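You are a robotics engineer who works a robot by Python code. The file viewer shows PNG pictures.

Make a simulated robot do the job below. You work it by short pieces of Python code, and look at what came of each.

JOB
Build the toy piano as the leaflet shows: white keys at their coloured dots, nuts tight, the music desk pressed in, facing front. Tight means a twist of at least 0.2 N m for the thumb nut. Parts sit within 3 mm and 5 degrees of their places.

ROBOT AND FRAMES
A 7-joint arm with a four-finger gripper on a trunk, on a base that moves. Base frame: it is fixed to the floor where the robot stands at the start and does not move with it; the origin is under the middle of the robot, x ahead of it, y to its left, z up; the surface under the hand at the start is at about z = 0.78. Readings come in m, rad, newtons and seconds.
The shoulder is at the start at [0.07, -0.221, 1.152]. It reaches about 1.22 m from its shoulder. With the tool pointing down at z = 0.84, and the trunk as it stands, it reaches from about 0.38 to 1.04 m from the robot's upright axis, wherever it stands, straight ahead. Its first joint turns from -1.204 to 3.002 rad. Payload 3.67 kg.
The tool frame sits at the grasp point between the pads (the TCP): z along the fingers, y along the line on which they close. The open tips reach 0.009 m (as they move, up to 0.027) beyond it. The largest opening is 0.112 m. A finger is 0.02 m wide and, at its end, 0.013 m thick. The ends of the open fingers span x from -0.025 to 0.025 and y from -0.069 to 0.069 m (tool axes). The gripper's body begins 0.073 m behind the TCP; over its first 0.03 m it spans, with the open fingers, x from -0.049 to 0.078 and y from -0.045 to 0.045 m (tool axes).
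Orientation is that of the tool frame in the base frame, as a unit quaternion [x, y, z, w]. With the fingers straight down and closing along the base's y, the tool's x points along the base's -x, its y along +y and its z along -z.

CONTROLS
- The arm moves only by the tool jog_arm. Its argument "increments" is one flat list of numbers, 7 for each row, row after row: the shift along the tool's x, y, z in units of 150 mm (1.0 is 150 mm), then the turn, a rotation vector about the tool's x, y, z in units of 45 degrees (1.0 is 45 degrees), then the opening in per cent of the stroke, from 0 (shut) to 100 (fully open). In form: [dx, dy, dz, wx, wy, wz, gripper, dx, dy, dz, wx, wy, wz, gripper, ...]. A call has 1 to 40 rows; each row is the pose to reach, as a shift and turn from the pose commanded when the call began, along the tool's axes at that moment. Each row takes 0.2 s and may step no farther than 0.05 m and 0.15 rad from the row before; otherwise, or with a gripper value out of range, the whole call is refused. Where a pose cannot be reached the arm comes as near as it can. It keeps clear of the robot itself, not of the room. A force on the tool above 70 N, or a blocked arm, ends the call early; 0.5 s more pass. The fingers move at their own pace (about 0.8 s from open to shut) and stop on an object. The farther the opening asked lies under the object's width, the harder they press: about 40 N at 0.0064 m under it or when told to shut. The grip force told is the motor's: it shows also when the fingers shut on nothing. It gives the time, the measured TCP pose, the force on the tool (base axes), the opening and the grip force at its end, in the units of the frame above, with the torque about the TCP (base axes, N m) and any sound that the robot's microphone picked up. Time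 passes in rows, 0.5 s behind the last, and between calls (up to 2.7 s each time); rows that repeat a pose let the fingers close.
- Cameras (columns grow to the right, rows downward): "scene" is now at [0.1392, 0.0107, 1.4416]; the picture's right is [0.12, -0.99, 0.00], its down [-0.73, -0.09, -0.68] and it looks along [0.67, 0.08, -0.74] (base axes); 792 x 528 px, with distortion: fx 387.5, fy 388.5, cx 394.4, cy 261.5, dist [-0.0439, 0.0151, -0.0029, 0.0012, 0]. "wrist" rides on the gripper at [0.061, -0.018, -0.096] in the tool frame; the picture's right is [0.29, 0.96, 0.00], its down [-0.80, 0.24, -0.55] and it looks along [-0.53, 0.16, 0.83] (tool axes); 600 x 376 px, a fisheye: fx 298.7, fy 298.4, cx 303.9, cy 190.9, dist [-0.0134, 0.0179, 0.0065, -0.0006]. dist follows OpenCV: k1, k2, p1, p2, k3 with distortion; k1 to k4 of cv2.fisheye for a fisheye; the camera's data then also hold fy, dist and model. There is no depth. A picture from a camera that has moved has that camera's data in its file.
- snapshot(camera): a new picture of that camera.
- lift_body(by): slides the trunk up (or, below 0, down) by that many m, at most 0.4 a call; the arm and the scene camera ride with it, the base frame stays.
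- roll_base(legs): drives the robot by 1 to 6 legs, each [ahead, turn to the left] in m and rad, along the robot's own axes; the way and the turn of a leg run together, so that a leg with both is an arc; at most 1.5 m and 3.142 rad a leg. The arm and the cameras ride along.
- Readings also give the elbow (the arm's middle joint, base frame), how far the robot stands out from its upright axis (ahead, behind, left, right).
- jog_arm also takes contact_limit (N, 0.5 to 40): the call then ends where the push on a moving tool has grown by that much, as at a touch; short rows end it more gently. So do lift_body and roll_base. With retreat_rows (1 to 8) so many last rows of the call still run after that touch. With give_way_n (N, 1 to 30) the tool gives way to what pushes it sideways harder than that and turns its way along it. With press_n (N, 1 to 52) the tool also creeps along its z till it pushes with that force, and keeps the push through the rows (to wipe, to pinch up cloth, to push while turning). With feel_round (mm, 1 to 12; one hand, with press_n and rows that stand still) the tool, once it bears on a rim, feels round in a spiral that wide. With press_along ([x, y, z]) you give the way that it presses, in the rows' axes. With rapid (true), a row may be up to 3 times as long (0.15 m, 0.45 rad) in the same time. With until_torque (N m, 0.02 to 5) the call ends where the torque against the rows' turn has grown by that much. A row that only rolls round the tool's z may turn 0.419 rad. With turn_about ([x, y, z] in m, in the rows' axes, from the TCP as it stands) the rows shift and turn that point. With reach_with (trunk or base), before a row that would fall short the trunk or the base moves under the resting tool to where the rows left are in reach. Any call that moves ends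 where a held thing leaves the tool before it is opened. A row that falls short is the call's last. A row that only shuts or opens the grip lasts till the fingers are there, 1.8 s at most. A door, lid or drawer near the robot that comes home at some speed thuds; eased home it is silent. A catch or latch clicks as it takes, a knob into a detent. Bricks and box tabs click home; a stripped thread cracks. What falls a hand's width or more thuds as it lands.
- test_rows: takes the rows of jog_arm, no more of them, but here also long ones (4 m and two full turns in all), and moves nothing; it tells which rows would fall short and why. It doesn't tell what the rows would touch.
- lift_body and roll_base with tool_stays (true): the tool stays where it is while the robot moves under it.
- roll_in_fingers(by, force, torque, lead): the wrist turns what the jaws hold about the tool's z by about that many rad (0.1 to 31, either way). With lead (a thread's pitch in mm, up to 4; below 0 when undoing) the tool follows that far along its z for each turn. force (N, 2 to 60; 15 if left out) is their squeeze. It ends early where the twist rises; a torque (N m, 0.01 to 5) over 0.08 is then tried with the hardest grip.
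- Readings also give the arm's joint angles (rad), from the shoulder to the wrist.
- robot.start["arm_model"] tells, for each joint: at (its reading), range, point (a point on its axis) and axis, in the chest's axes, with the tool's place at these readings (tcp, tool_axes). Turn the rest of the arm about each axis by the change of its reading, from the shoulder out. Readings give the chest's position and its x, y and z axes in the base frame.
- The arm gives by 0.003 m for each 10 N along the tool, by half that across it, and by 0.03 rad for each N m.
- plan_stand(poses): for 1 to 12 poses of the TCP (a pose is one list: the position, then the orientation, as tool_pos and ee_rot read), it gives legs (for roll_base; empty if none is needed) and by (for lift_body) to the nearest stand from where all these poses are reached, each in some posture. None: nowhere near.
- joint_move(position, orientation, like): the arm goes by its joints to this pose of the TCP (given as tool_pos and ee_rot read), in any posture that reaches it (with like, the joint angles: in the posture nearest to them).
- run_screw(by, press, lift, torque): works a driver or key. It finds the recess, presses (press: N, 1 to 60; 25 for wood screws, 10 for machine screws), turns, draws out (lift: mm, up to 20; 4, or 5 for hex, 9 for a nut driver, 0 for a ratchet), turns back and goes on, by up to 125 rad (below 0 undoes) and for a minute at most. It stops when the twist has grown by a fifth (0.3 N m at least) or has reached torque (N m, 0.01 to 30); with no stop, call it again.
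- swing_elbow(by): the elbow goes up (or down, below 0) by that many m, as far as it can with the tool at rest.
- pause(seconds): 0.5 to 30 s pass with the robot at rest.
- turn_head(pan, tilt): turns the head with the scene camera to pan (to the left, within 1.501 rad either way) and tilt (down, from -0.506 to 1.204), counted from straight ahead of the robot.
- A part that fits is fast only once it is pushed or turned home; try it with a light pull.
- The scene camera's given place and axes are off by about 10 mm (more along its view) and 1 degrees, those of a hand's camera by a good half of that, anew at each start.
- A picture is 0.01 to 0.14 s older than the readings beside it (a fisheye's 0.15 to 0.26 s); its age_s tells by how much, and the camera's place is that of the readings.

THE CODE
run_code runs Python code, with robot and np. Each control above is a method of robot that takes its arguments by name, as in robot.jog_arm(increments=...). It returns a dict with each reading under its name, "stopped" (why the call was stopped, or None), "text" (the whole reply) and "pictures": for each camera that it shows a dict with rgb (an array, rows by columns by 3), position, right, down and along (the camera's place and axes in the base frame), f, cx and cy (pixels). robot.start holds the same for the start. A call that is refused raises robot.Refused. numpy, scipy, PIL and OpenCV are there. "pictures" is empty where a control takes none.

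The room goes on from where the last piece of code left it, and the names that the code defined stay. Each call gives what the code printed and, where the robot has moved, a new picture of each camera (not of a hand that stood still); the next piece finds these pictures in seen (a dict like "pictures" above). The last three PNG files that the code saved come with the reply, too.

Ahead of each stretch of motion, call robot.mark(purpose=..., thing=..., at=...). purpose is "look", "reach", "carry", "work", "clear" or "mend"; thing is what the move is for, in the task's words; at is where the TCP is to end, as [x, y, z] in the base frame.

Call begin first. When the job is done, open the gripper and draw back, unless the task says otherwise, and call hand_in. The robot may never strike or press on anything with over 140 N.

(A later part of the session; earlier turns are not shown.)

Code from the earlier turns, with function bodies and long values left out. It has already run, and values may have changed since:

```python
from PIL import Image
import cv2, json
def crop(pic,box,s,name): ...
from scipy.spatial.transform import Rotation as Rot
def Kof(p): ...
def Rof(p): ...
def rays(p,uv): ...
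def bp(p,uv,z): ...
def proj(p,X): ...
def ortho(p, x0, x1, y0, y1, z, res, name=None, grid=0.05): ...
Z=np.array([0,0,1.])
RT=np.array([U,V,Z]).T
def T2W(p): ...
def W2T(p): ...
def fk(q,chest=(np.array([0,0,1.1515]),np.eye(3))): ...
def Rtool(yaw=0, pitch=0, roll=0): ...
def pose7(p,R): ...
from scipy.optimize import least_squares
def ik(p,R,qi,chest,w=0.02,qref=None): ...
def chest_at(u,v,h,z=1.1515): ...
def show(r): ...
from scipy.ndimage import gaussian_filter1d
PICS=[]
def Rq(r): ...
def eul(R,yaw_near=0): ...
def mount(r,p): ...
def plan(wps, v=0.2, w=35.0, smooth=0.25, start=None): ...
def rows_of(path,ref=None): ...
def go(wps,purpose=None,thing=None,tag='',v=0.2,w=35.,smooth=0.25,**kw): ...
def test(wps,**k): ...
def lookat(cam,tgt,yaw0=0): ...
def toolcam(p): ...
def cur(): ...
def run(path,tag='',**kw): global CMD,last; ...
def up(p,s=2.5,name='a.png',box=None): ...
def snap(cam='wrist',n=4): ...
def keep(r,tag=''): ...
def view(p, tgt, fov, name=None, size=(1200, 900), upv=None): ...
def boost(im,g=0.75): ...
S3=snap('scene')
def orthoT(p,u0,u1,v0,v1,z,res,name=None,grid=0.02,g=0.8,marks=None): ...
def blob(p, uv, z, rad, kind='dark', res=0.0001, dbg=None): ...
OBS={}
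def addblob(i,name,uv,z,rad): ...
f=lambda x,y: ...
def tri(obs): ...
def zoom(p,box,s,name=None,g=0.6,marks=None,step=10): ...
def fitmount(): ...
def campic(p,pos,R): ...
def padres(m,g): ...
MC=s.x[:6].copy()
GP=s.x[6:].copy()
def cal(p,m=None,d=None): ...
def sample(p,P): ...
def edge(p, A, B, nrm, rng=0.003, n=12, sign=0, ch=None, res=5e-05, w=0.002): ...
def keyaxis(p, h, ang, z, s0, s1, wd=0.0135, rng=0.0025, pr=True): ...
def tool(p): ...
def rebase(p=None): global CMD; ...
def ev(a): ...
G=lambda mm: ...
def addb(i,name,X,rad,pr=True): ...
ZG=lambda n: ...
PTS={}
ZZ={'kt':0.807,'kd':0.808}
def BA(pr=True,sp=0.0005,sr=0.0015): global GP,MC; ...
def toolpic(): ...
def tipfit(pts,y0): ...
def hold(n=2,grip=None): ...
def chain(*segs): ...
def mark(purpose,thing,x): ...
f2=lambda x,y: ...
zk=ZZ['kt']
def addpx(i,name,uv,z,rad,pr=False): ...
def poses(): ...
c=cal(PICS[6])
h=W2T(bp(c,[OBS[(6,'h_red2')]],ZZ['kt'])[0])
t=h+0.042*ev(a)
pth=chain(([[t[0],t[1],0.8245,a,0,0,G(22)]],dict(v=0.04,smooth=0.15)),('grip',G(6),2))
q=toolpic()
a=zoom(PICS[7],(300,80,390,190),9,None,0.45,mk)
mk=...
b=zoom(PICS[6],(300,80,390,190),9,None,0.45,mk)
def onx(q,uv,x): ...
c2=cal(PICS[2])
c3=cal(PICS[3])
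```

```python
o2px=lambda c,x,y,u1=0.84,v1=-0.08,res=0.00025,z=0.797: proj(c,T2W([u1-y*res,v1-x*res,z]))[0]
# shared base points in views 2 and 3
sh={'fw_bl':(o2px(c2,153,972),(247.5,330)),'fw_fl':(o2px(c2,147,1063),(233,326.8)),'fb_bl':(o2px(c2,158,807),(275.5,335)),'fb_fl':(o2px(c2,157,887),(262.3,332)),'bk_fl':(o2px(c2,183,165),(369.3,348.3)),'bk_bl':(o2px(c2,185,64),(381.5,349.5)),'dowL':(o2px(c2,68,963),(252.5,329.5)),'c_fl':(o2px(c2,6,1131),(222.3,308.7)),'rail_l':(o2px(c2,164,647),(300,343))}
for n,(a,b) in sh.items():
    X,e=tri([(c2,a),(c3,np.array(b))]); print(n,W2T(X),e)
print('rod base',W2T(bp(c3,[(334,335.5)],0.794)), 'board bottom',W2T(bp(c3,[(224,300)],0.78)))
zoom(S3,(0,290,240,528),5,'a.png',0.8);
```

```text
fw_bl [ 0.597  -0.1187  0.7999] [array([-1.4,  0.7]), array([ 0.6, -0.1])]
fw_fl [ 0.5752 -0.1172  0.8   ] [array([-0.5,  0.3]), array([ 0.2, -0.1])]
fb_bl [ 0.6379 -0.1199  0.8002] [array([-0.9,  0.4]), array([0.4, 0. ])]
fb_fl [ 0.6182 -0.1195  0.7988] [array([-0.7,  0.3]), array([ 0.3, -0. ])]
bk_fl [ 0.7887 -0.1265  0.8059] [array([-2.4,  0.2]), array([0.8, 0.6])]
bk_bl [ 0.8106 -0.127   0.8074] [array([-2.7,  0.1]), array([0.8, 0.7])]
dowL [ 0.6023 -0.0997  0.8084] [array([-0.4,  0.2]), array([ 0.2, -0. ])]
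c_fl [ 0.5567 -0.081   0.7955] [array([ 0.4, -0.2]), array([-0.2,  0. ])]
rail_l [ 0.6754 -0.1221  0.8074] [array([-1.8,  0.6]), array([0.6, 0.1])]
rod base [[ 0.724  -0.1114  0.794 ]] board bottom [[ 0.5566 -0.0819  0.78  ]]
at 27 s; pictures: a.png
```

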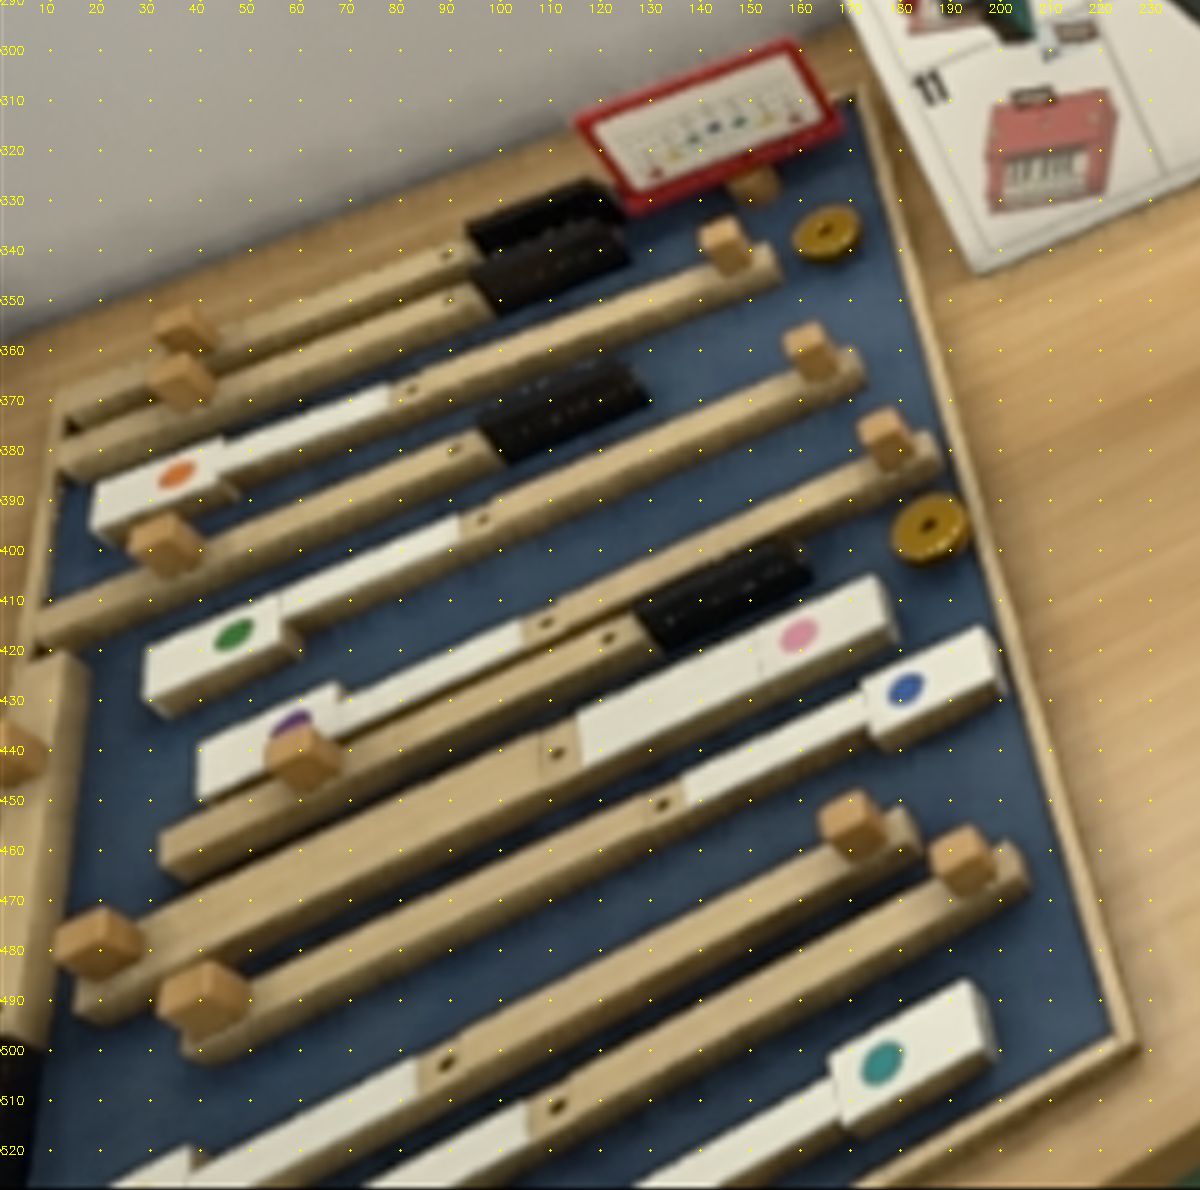

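```python
sp_=[(PTS['h_red'],(111.5,511.2)),(PTS['h_yellow'],(89,502.5)),(PTS['h_blue'],(132.3,450.8)),(PTS['h_pink'],(111.2,440.5)),(PTS['h_b1'],(121.7,417.7)),(PTS['h_purple'],(109.2,414.5)),(PTS['h_green'],(96.5,394)),(PTS['d_teal'],(176,502.5)),(PTS['d_pink'],(159.7,417)),(PTS['d_green'],(47,416.7))]
b2=lambda x,y,z: W2T(bp(c2,[o2px(c2,x,y)],z)[0])
sp_+=[(b2(68,963,0.808),(303.2,399)),(b2(1032,1001,0.808),(403.4,346)),(b2(6,1131,0.7955),(307,427)),(b2(1036,1172,0.7955),(422.5,361)),(b2(931,840,0.7995),(387,340.3)),(b2(928,919,0.7995),(391.5,345.5)),(b2(158,807,0.7995),(305.7,381.5)),(b2(157,887,0.7995),(310,389)),(b2(185,64,0.8065),(275,322.5)),(b2(183,165,0.8065),(279,329.3))]
SC=np.zeros(6)
def scal(p,x=None):
    x=SC if x is None else x; R=Rof(p)
    return campic(p,p['position']+R@x[:3],R@Rot.from_rotvec(x[3:]).as_matrix())
XS=T2W([a for a,b in sp_]); US=np.array([b for a,b in sp_])
s=least_squares(lambda x:np.r_[(proj(scal(S3,x),XS)-US).ravel()/0.4,x[:3]/0.015,x[3:]/0.02],np.zeros(6),x_scale=1e-3,loss='soft_l1'); SC=s.x; print(SC[:3]*1e3,np.degrees(SC[3:]),(s.fun[:-6]*0.4).round(1))
sc=scal(S3)
def height(c,base,uv):
    zs=np.arange(0,0.2,0.0002); P=proj(c,T2W(base+zs[:,None]*Z)); e=np.linalg.norm(P-uv,axis=1); return base[2]+zs[e.argmin()],e.min()
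for b,t in(((282,357.5),(272,330)),((374.8,313.3),(372.8,286.3))):
    B=W2T(bp(sc,[b],0.7955)[0]); print(B,height(sc,B,t))
print('pin1',b2(193,650,0.8074),'dowels',b2(68,963,0.808),b2(1032,1001,0.808))
B=b2(252,651,0.8074)
for bx,tx in(((432,656),(463,637)),((605,662),(665,647)),((913,674),(1026,662))):
    B=b2(*bx,0.8074); print(B,height(c2,B,o2px(c2,*tx)))
for bx,tx in(((486,1036),(508,1053)),((584,1040),(614,1059)),((528,862),(554,870)),((637,867),(672,874))):
    B=b2(*bx,0.7995); print(B,height(c2,B,o2px(c2,*tx)))
```

```text
[ -8.6546  -2.2412 -19.764 ] [-0.2835  0.1434  1.0752] [ 0.  -0.5  0.4 -0.5 -0.1  0.2  0.1  0.2  0.3 -0.4 -0.   0.2 -0.2  0.2  0.  -0.5 -0.3  0.4 -0.2  0.1  0.1 -0.1  0.1 -0.2 -0.9 -0.2  0.6  0.   0.8 -0.1  1.2
  0.8 -0.1  0.7 -0.1  0.6 -0.6 -0.1 -0.7 -0.1]
[ 0.7236 -0.1049  0.7955] (np.float64(0.8853), np.float64(0.533710740811519))
[ 0.7148 -0.331   0.7955] (np.float64(0.8825), np.float64(0.14000755777358312))
pin1 [ 0.6757 -0.1288  0.8074] dowels [ 0.6024 -0.0996  0.808 ] [ 0.5935 -0.325   0.808 ]
[ 0.6743 -0.1849  0.8074] (np.float64(0.829), np.float64(0.7118520910007485))
[ 0.6729 -0.2255  0.8074] (np.float64(0.8292), np.float64(0.6659243295330153))
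[ 0.6701 -0.2978  0.8074] (np.float64(0.83), np.float64(1.020834109686963))
[ 0.582  -0.2006  0.7995] (np.float64(0.8111), np.float64(1.5089520885973358))
[ 0.581  -0.2247  0.7995] (np.float64(0.8117), np.float64(1.0965128880333483))
[ 0.6248 -0.2109  0.7995] (np.float64(0.8129), np.float64(0.05507503672579462))
[ 0.6236 -0.2377  0.7995] (np.float64(0.8125), np.float64(0.5110760010128981))
at 27 s; pictures: none, as the robot has not moved
```

```python
def held(p,zt=0.0215,hx=None,wd=0.013,pr=True,s1=0.016):
    # hole and axis of the held key in the tool frame; key top at tool z = zt, hole rim 1 mm lower
    q=toolpic(); q['rgb']=p['rgb']
    return q
def circfit(q,uv,z,rad,ex=None,ey=None,n=24,sign=1):
    # fit a circle to the rim of a dark hole in plane z (any frame)
    ex=np.array([1.,0,0]) if ex is None else ex; ey=np.array([0,1.,0]) if ey is None else ey
    c=bp(q,[uv],z)[0]; an=np.arange(n)*2*np.pi/n; D=np.cos(an)[:,None]*ex+np.sin(an)[:,None]*ey; r=rad
    for it in range(3):
        g=np.arange(0.45*rad,1.6*rad,0.00003); im=sample(q,c+D[:,None,:]*g[None,:,None]).mean(2)
        d=gaussian_filter1d(im,5,axis=1,order=1)*sign; k=d.argmax(1); rr=g[k]
        s=least_squares(lambda x:(np.hypot(rr*np.cos(an)-x[0],rr*np.sin(an)-x[1])-x[2])*1e3,[0,0,rad],loss='cauchy',f_scale=0.1,x_scale=1e-3)
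        c=c+ex*s.x[0]+ey*s.x[1]; r=s.x[2]
    return c,r,np.median(np.abs(s.fun))
qh=held(PICS[7]); print(circfit(qh,(347,67),0.0225,0.0023))
hx=circfit(qh,(347,67),0.0225,0.0023)[0][0]
x=cur(); t=x[:3]+(0.0465-hx)*ev(x[3])
pth=chain(('grip',G(19),1),([[t[0],t[1],t[2],None,None,None,G(19)]],dict(v=0.03,smooth=0.1)),('grip',G(4),2))
mark('reach','red white key, gripped so that the tie rod passes between the fingers',pth[-1]); run(pth,'red grip2')
print(circfit(held(PICS[-1]),proj(qh,[0.0465,0,0.0225])[0],0.0225,0.0023))
zoom(PICS[-1],(260,0,420,230),4,'a.png',0.5);
```

```text
(array([0.0405, 0.0002, 0.0225]), np.float64(0.0024607304424847085), np.float64(0.04363999940824306))
stopped: None | t 28.7 | T [0.6017 0.2209 0.8236] | F [0.5, 0.1, -0.2] M [-0.02, 0.02, 0.03] | w 0.0131 36.9
  q [1.869, 0.288, 1.028, 2.011, 1.662, 1.042, 0.323] elbowT [ 0.691 -0.186  1.284] ['mean force: [0.33, 0.07, 0.6]']
  # 8 cam-derived T [0.6017 0.2215 0.8241] [-91.22  -0.07   0.29] | minus cmd mm [ 0.3  2.  -0.4] read-cmd [ 0.3  1.3 -0.9]
(array([0.0457, 0.0002, 0.0225]), np.float64(0.002482555327897069), np.float64(0.039281568114661825))
at 29 s; pictures: scene, wrist, a.png
```

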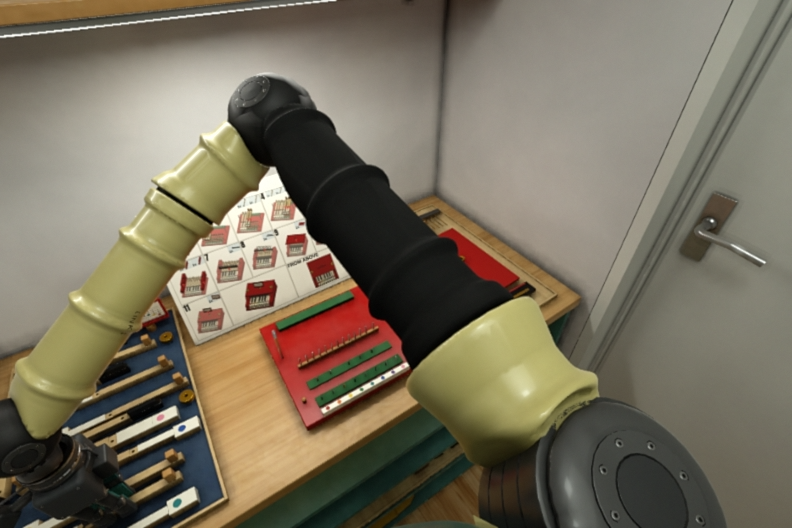

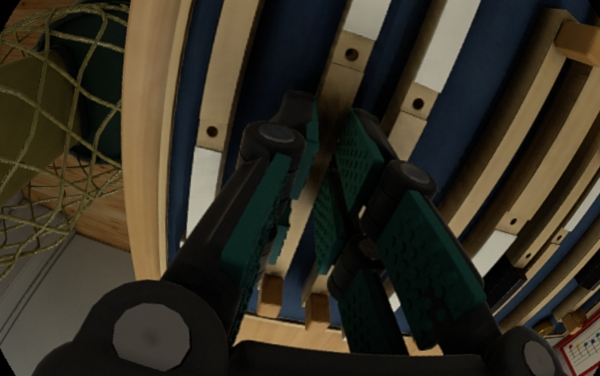

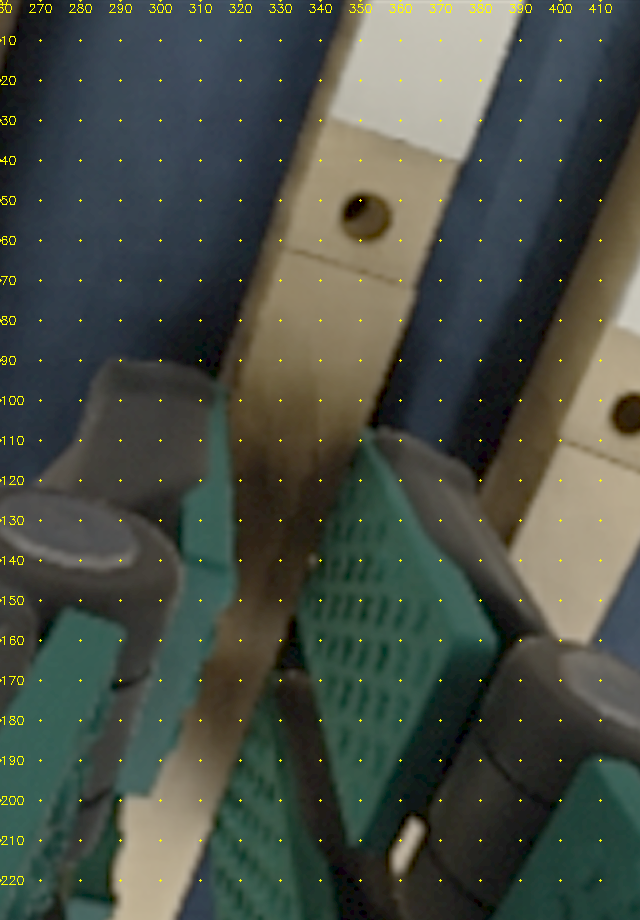

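```python
x=cur()
t=np.array([0.6757,-0.1288,0])+0.0457*ev(-2.2)
go([[x[0],x[1],0.875,x[3],0,0,None,0.12],[0.63,0.13,0.94,-72,0,0,None],[t[0],t[1]-0.006,0.945,-2.2,0,0,None],[t[0],t[1]-0.003,0.905,-2.2,0,0,None,0.08]],'carry','red white key',tag='red over',w=38)
up(PICS[-1]); c=cal(PICS[-1]); orthoT(c,0.60,0.84,-0.35,-0.06,0.8074,0.00025,'b.png',0.02);
```

```text
stopped: None | t 33.5 | T [ 0.7241 -0.1311  0.9048] | F [-0.3, 0.6, 0.1] M [0.0, -0.01, 0.03] | w 0.0131 36.3
  q [2.009, 1.077, 0.988, 2.154, 1.641, 1.3, -1.847] elbowT [ 0.55  -0.563  1.252] []
  # 9 cam-derived T [ 0.725  -0.1312  0.9031] [-1.85  0.01 -0.09] | minus cmd mm [ 3.7  2.4 -1.9] read-cmd [ 2.7  2.5 -0.2]
at 34 s; pictures: scene, wrist, a.png, b.png
```

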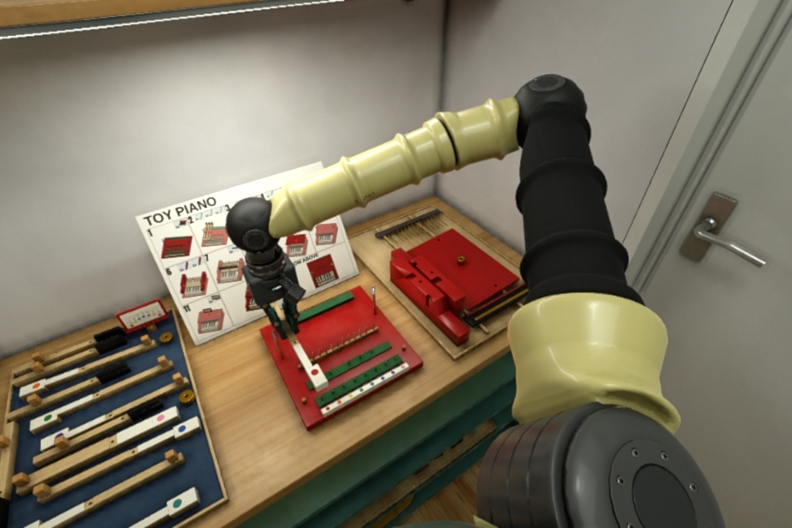

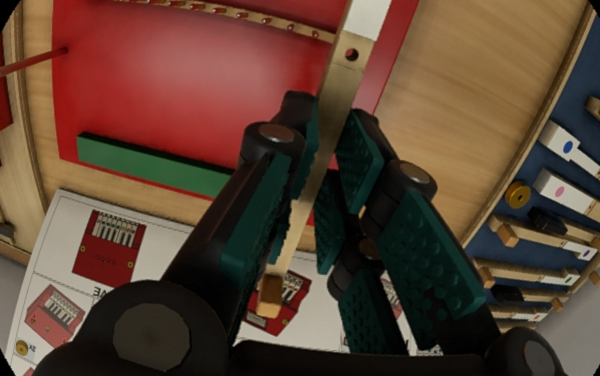

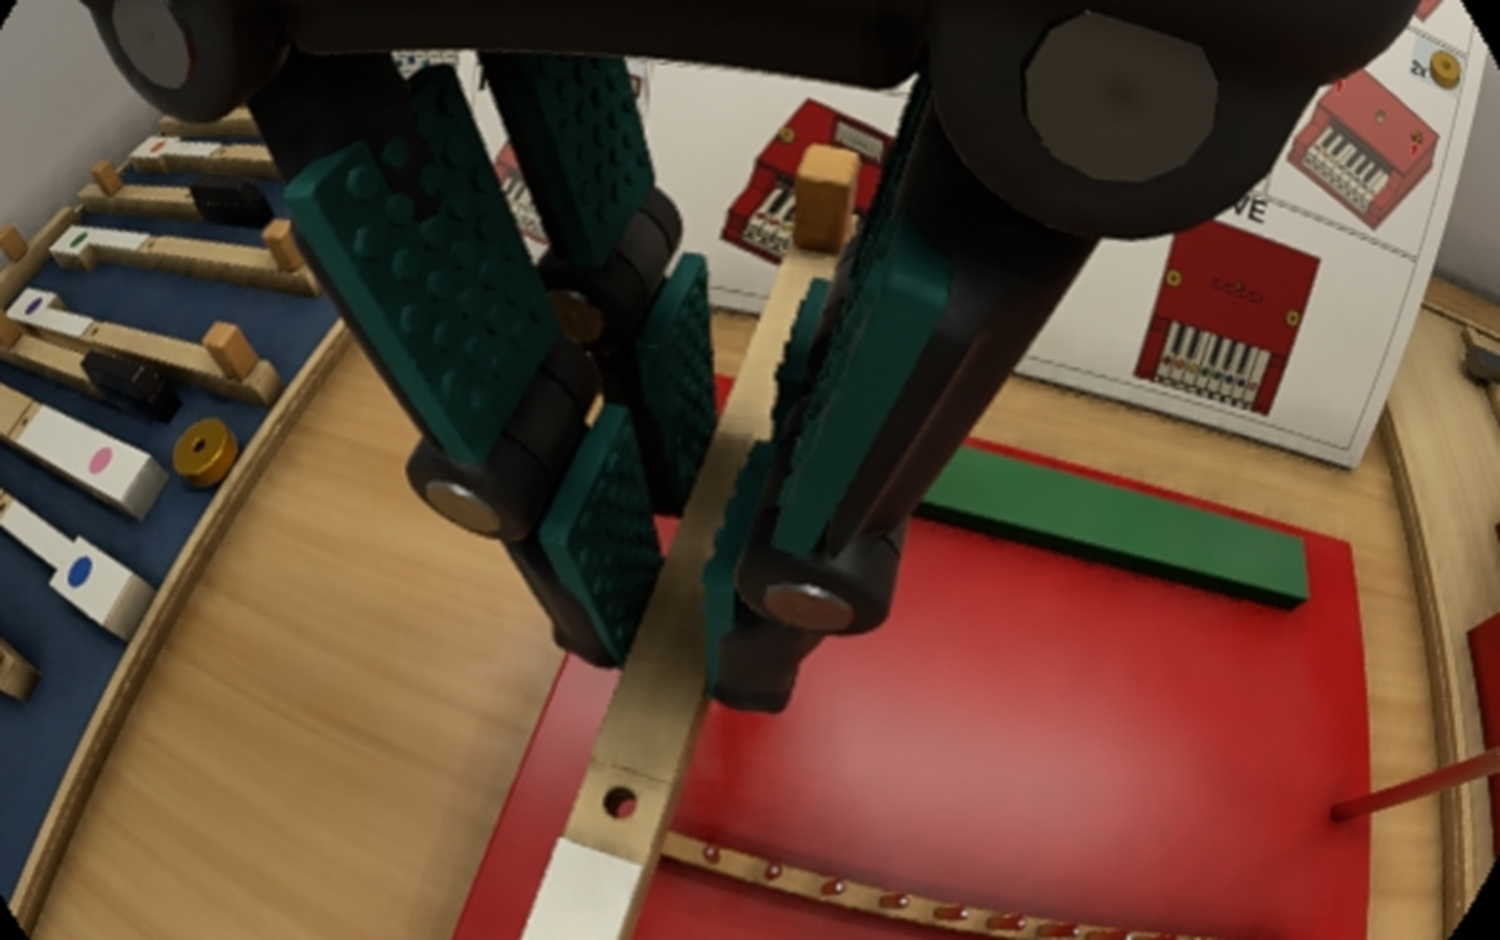

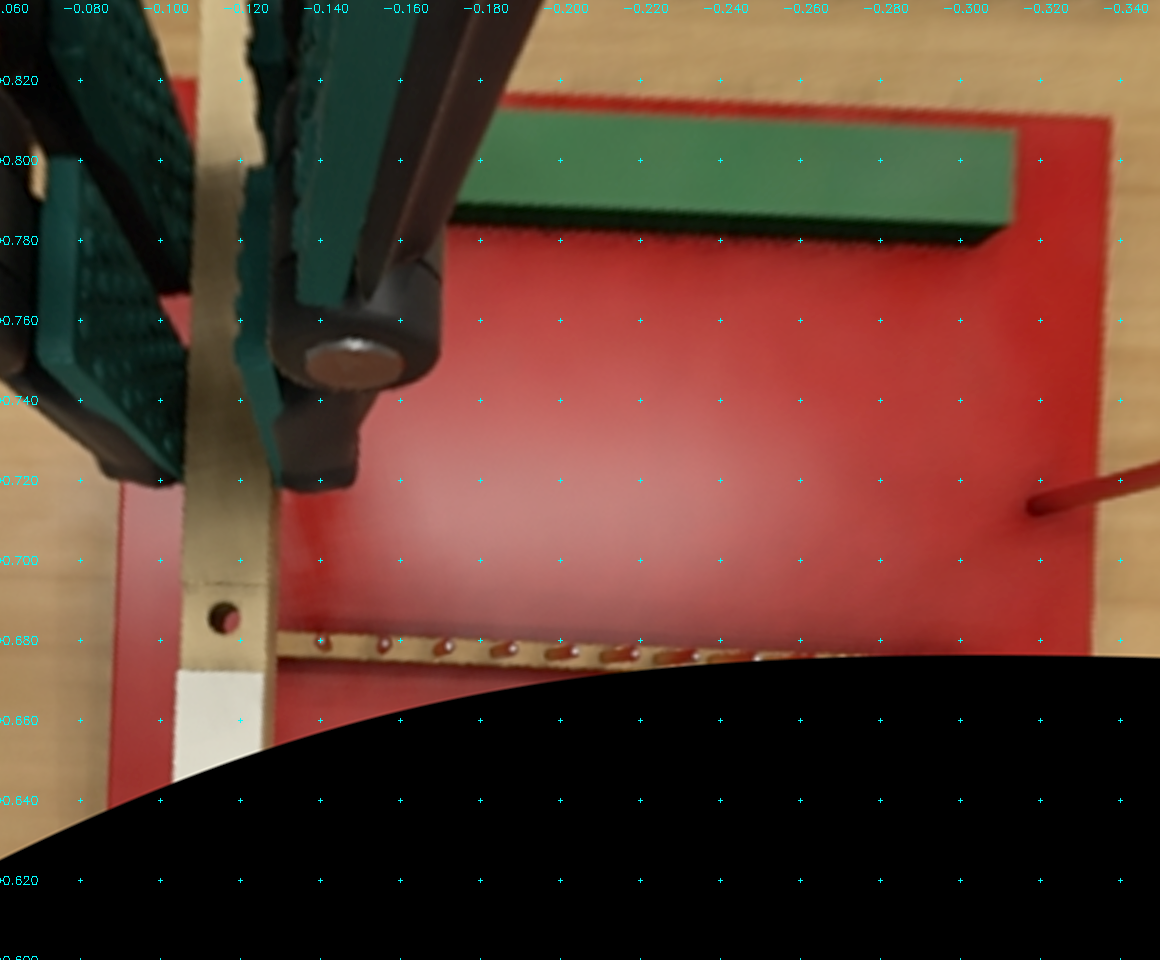

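```python
zoom(PICS[9],(200,0,350,60),10,'a.png',0.8); zoom(PICS[2],(325,0,400,150),9,'b.png',0.8);
print(circfit(held(PICS[-1]),proj(qh,[0.0465,0,0.0225])[0],0.0225,0.0023))
```

```text
(array([0.0457, 0.0002, 0.0225]), np.float64(0.0024666004193567882), np.float64(0.038707826991782365))
at 34 s; pictures: a.png, b.png
```

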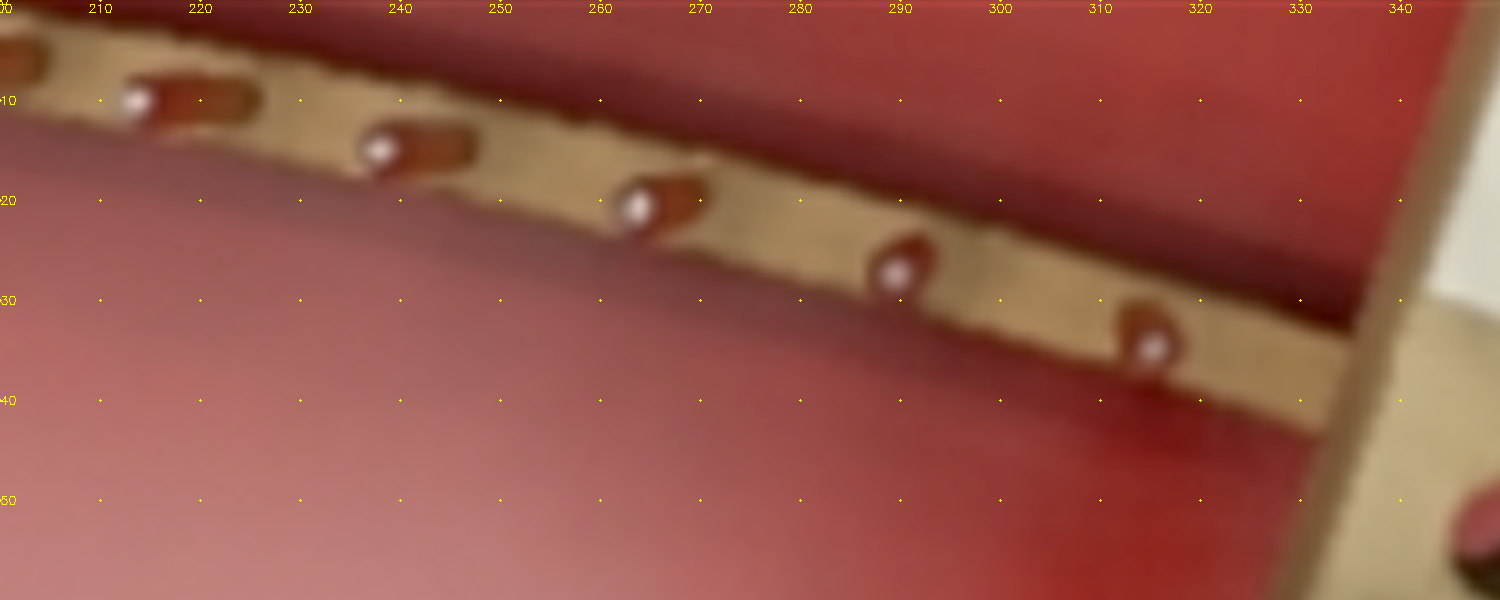

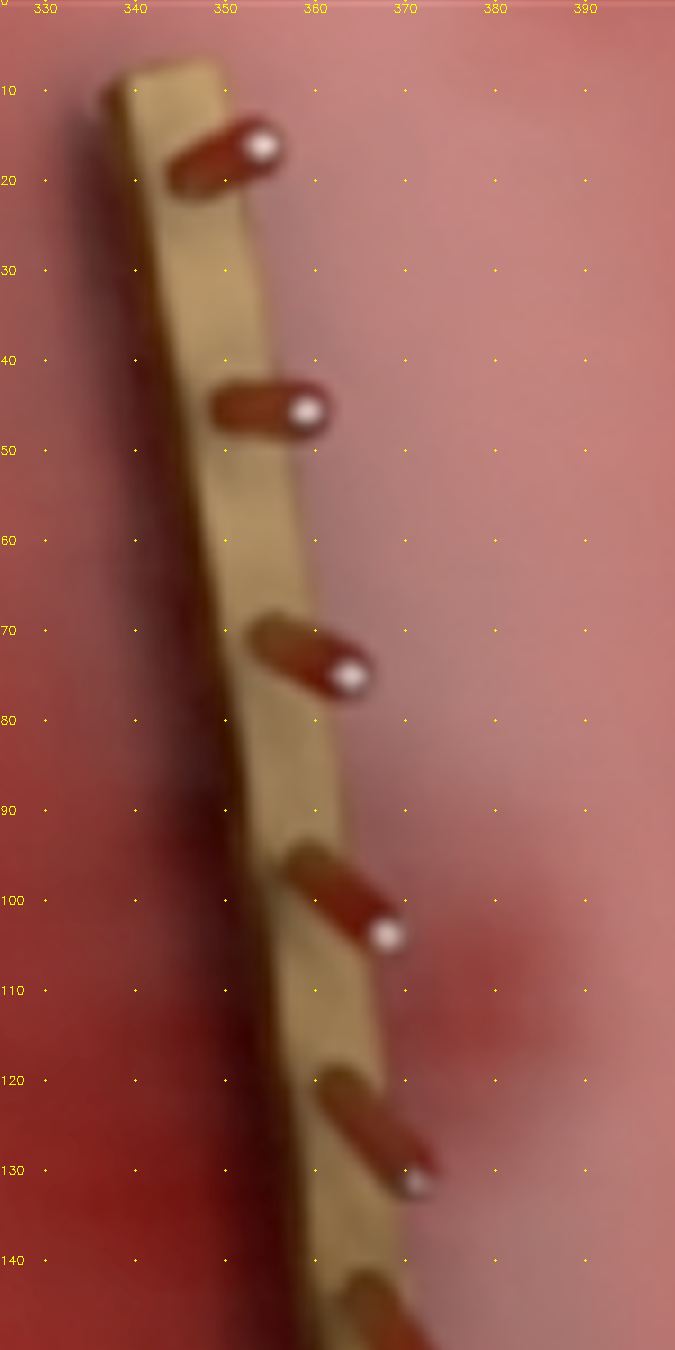

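```python
from scipy.ndimage import map_coordinates
MN=np.zeros((376,600),np.uint8); cv2.fillPoly(MN,[np.array([(266,83),(312,83),(345,102),(387,106),(402,150),(442,163),(455,195),(497,270),(502,316),(560,323),(578,376),(20,376),(68,318),(93,283),(146,270),(183,200),(218,150),(220,113),(260,106)])],1)
MO=np.zeros((376,600),np.uint8); cv2.fillPoly(MO,[np.array([(26,108),(75,100),(150,66),(188,70),(178,197),(147,240),(147,273),(202,283),(237,333),(428,348),(436,325),(403,245),(426,208),(435,195),(462,153),(497,168),(537,223),(570,238),(562,290),(562,338),(582,376),(20,376),(78,300),(26,160)])],1)
yy,xx=np.mgrid[:376,:600]; MB=((np.hypot(xx-303.9,yy-190.9)>325)|(xx<4)|(xx>595)|(yy<3)|(yy>372))
def gmask(p): return (MO if p['w']>0.1 else (MN if p['w']<0.026 else cv2.dilate(MN|MO,np.ones((41,41),np.uint8))))>0
BM=dict(ou=0.6724,ov=-0.2125-0.0048,yaw=np.radians(-2.2),z0=0.7955,z1=0.8074,z2=0.8062,z3=0.7995,z4=0.809,zp=0.8285,hb=0.128,af=-0.121,ab=0.146,hr=0.003,br=0.096,bk0=0.112,bk1=0.135,bf=0.096,fb0=-0.058,fb1=-0.038,fw0=-0.102,fw1=-0.080,ds0=-0.122,ds1=-0.112,rp=0.0016,ra=0.0465,rb=0.113,rr=0.002,da=-0.075,zd=0.808)
for k in range(13): BM['p%d'%k]=(0.096-0.0144*(k+0.5)) if k<5 else (0.024-0.096/7*(k-4.5) if k<12 else -0.084)
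BM['ou'],BM['ov']=(np.array([0.6757,-0.1288,0])-0.0888*ev(87.8))[:2]
def B2T(X,m=None):
    m=BM if m is None else m; X=np.array(X,float); c,s=np.cos(m['yaw']),np.sin(m['yaw'])
    return np.stack([m['ou']+c*X[...,0]-s*X[...,1],m['ov']+s*X[...,0]+c*X[...,1],X[...,2]],-1)
def T2B(X,m=None):
    m=BM if m is None else m; X=np.array(X,float); c,s=np.cos(m['yaw']),np.sin(m['yaw']); x=X[...,0]-m['ou']; y=X[...,1]-m['ov']
    return np.stack([c*x+s*y,-s*x+c*y,X[...,2]],-1)
def seg(A,B,n,t0=0.06):
    A=np.array(A,float);B=np.array(B,float); t=np.linspace(t0,1-t0,n)[:,None]; e=(B-A)/np.linalg.norm(B-A); return np.c_[A+(B-A)*t,np.tile(e,(n,1))]
def rect(a0,a1,b0,b1,z,na,nb): return [seg((a0,b0,z),(a0,b1,z),nb),seg((a1,b0,z),(a1,b1,z),nb),seg((a0,b0,z),(a1,b0,z),na,0.2 if na<6 else 0.06),seg((a0,b1,z),(a1,b1,z),na,0.2 if na<6 else 0.06)]
def base_edges(m,cb):
    E=rect(m['af'],m['ab'],-m['hb'],m['hb'],m['z0'],24,24)+rect(m['bk0'],m['bk1'],-m['bf'],m['bf'],m['z2'],5,24)+rect(m['fb0'],m['fb1'],-m['bf'],m['bf'],m['z3'],5,20)+rect(m['fw0'],m['fw1'],-m['bf'],m['bf'],m['z3'],5,20)+rect(m['ds0'],m['ds1'],-m['bf'],m['bf'],m['z4'],3,16)
    ps=np.array([m['p%d'%k] for k in range(13)]); mid=(ps[1:]+ps[:-1])/2
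    for sg in(-1,1): E.append(np.array([[sg*m['hr'],b+d,m['z1'],0,1,0] for b in mid for d in(-0.0015,0.0015)]))
    for b in ps:
        a0=np.arctan2(cb[1]-b,cb[0]); an=a0+np.radians([-60,-30,0,30,60])
        E.append(np.c_[m['rp']*np.cos(an),b+m['rp']*np.sin(an),np.full(5,m['z1']),-np.sin(an),np.cos(an),np.zeros(5)])
    for sb in(-1,1):
        a0=np.arctan2(cb[1]-sb*m['rb'],cb[0]-m['ra'])
        for sg in(-1,1):
            c=np.array([m['ra']+m['rr']*np.cos(a0+sg*np.pi/2),sb*m['rb']+m['rr']*np.sin(a0+sg*np.pi/2)]); E.append(seg((*c,m['z0']+0.004),(*c,m['z0']+0.06),8))
    return np.vstack(E)
def pin_tips(m,cb):
    C=np.array([[0,m['p%d'%k],m['zp']-m['rp']] for k in range(13)]); v=cb-C; v/=np.linalg.norm(v,axis=1,keepdims=True); h=v+Z; h/=np.linalg.norm(h,axis=1,keepdims=True); return C+m['rp']*h
def occl(o,X,boxes):
    # o camera, X points (world); boxes: (centre, R, half)
    out=np.zeros(len(X),bool)
    for c,R,h in boxes:
        oo=(o-c)@R; d=(X-o)@R; d=np.where(np.abs(d)<1e-9,1e-9,d); t1=(-h-oo)/d; t2=(h-oo)/d
        tn=np.minimum(t1,t2).max(1); tf=np.maximum(t1,t2).min(1); out|=(tn<tf)&(tn<0.995)&(tf>0)
    return out
def RBw(m=None): return RT@Rot.from_euler('z',(BM if m is None else m)['yaw']).as_matrix()
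def bbox(a0,a1,b0,b1,z0,z1): return (T2W(B2T([(a0+a1)/2,(b0+b1)/2,(z0+z1)/2])),RBw(),np.abs([a1-a0,b1-b0,z1-z0])/2)
def tbox(p,x0,x1,y0,y1,z0,z1):
    t,R=tool(p); return (t+R@np.array([(x0+x1)/2,(y0+y1)/2,(z0+z1)/2]),R,np.abs([x1-x0,y1-y0,z1-z0])/2)
def vis(p,c,Xw,boxes):
    uv=proj(c,Xw); ok=((Xw-c['position'])@Rof(c)[:,2]>0.02)&(uv[:,0]>0)&(uv[:,0]<599)&(uv[:,1]>0)&(uv[:,1]<375)
    iu=np.clip(uv.round().astype(int),0,[599,375]); M=p.get('mask'); M=gmask(p) if M is None else M
    return ok&~(M|MB)[iu[:,1],iu[:,0]]&~occl(c['position'],Xw,boxes)
def findedges(p,c,Xw,Tw,rng,thr=5):
    uv=proj(c,Xw); tt=proj(c,Xw+Tw*1e-4)-uv; tt/=np.linalg.norm(tt,axis=1,keepdims=True)+1e-12; nn=np.c_[-tt[:,1],tt[:,0]]
    g=np.arange(-rng-2,rng+2.01,0.1); P=uv[:,None,None,:]+g[None,:,None,None]*nn[:,None,None,:]+np.array([-1,0,1.])[None,None,:,None]*tt[:,None,None,:]
    n=len(uv); mp=P.reshape(n,-1,2).astype(np.float32)
    im=cv2.remap(p['rgb'].astype(np.float32),mp[...,0],mp[...,1],cv2.INTER_CUBIC).reshape(n,len(g),3,3).mean(2)
    d=np.linalg.norm(gaussian_filter1d(im,5,axis=1,order=1),axis=2)*10
    pk=np.zeros_like(d,bool); pk[:,1:-1]=(d[:,1:-1]>=d[:,2:])&(d[:,1:-1]>d[:,:-2]); sc_=d*pk*np.exp(-0.5*(g/(rng*0.7))**2)*(np.abs(g)<=rng)
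    k=sc_.argmax(1); ok=(sc_.max(1)>0)&(d[np.arange(n),k]>thr)
    return uv+g[k][:,None]*nn,nn,ok
def findspots(p,uv,rng):
    G_=p['rgb'][...,1].astype(np.float32)+p['rgb'][...,2]; D=cv2.GaussianBlur(G_,(0,0),1.0)-cv2.GaussianBlur(G_,(0,0),2.2); out=[];ok=[]
    g=np.arange(-rng,rng+0.01,0.1); X,Y=np.meshgrid(g,g)
    for q in uv:
        s=map_coordinates(D,[q[1]+Y,q[0]+X],order=3,prefilter=False,mode='nearest'); k=np.unravel_index(s.argmax(),s.shape)
        out.append(q+[X[k],Y[k]]); ok.append(s.max()>14 and max(abs(X[k]),abs(Y[k]))<rng-0.15)
    return np.array(out).reshape(-1,2),np.array(ok,bool)
def measure_base(i,rng,m=None):
    m=BM if m is None else m; p=PICS[i]; c=cal(p); cb=T2B(W2T(c['position'])); E=base_edges(m,cb); Xw=T2W(B2T(E[:,:3])); boxes=p.get('boxes',lambda p:[])(p)
    own=[bbox(-m['hr']+3e-4,m['hr']-3e-4,-0.096,0.096,m['z0'],m['z1']-3e-4),bbox(m['ds0']+3e-4,m['ds1']-3e-4,-0.0957,0.0957,m['z0'],m['z4']-3e-4),bbox(m['bk0']+3e-4,m['bk1']-3e-4,-0.0955,0.0955,m['z0'],m['z2']-3e-4)]
    pins=[bbox(-0.0021,0.0021,m['p%d'%k]-0.0021,m['p%d'%k]+0.0021,m['z1']+0.004,m['zp']) for k in range(13)]
    ok=vis(p,c,Xw,boxes+own+pins); idx=np.where(ok)[0]
    if len(idx):
        q,nn,k=findedges(p,c,Xw[idx],E[idx,3:]@RBw().T,rng)
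    else: q=nn=np.zeros((0,2)); k=np.zeros(0,bool)
    Tp=T2W(B2T(pin_tips(m,cb))); ti=np.where(vis(p,c,Tp,boxes))[0]; tq,tk=findspots(p,proj(c,Tp[ti]),min(rng,4))
    return dict(i=i,cb=cb,idx=idx[k],q=q[k],nn=nn[k],ti=ti[tk],tq=tq[tk])
def base_res(ms,m,mc,d):
    c=cal(PICS[ms['i']],mc,d); E=base_edges(m,ms['cb'])[ms['idx']]
    r=((proj(c,T2W(B2T(E[:,:3],m)))-ms['q'])*ms['nn']).sum(1)
    r2=(proj(c,T2W(B2T(pin_tips(m,ms['cb'])[ms['ti']],m)))-ms['tq']).ravel()
    return np.r_[r,r2]
def overlay(ms,name,s=2.5):
    p=PICS[ms['i']]; c=cal(p); im=np.ascontiguousarray(zoom(p,(0,0,600,376),s,None,0.8,None,0)); E=base_edges(BM,ms['cb']); uv=proj(c,T2W(B2T(E[:,:3]))); r=base_res(ms,BM,MC,p.get('d',np.zeros(6)))
    for j,k in enumerate(ms['idx']): cv2.circle(im,tuple((uv[k]*s).round().astype(int).tolist()),2,(0,255,0) if abs(r[j])<0.5 else (0,80,255),-1)
    for q in ms['tq']: cv2.circle(im,tuple((q*s).round().astype(int).tolist()),4,(255,0,255),1)
    Image.fromarray(im).save(name)
PICS[9]['boxes']=lambda p:[tbox(p,-0.1,0.16,-0.009,0.009,0.02,0.041)]
for i,nm in((2,'a.png'),(9,'b.png')): overlay(measure_base(i,4),nm)
```

```text
at 34 s; pictures: a.png, b.png
```

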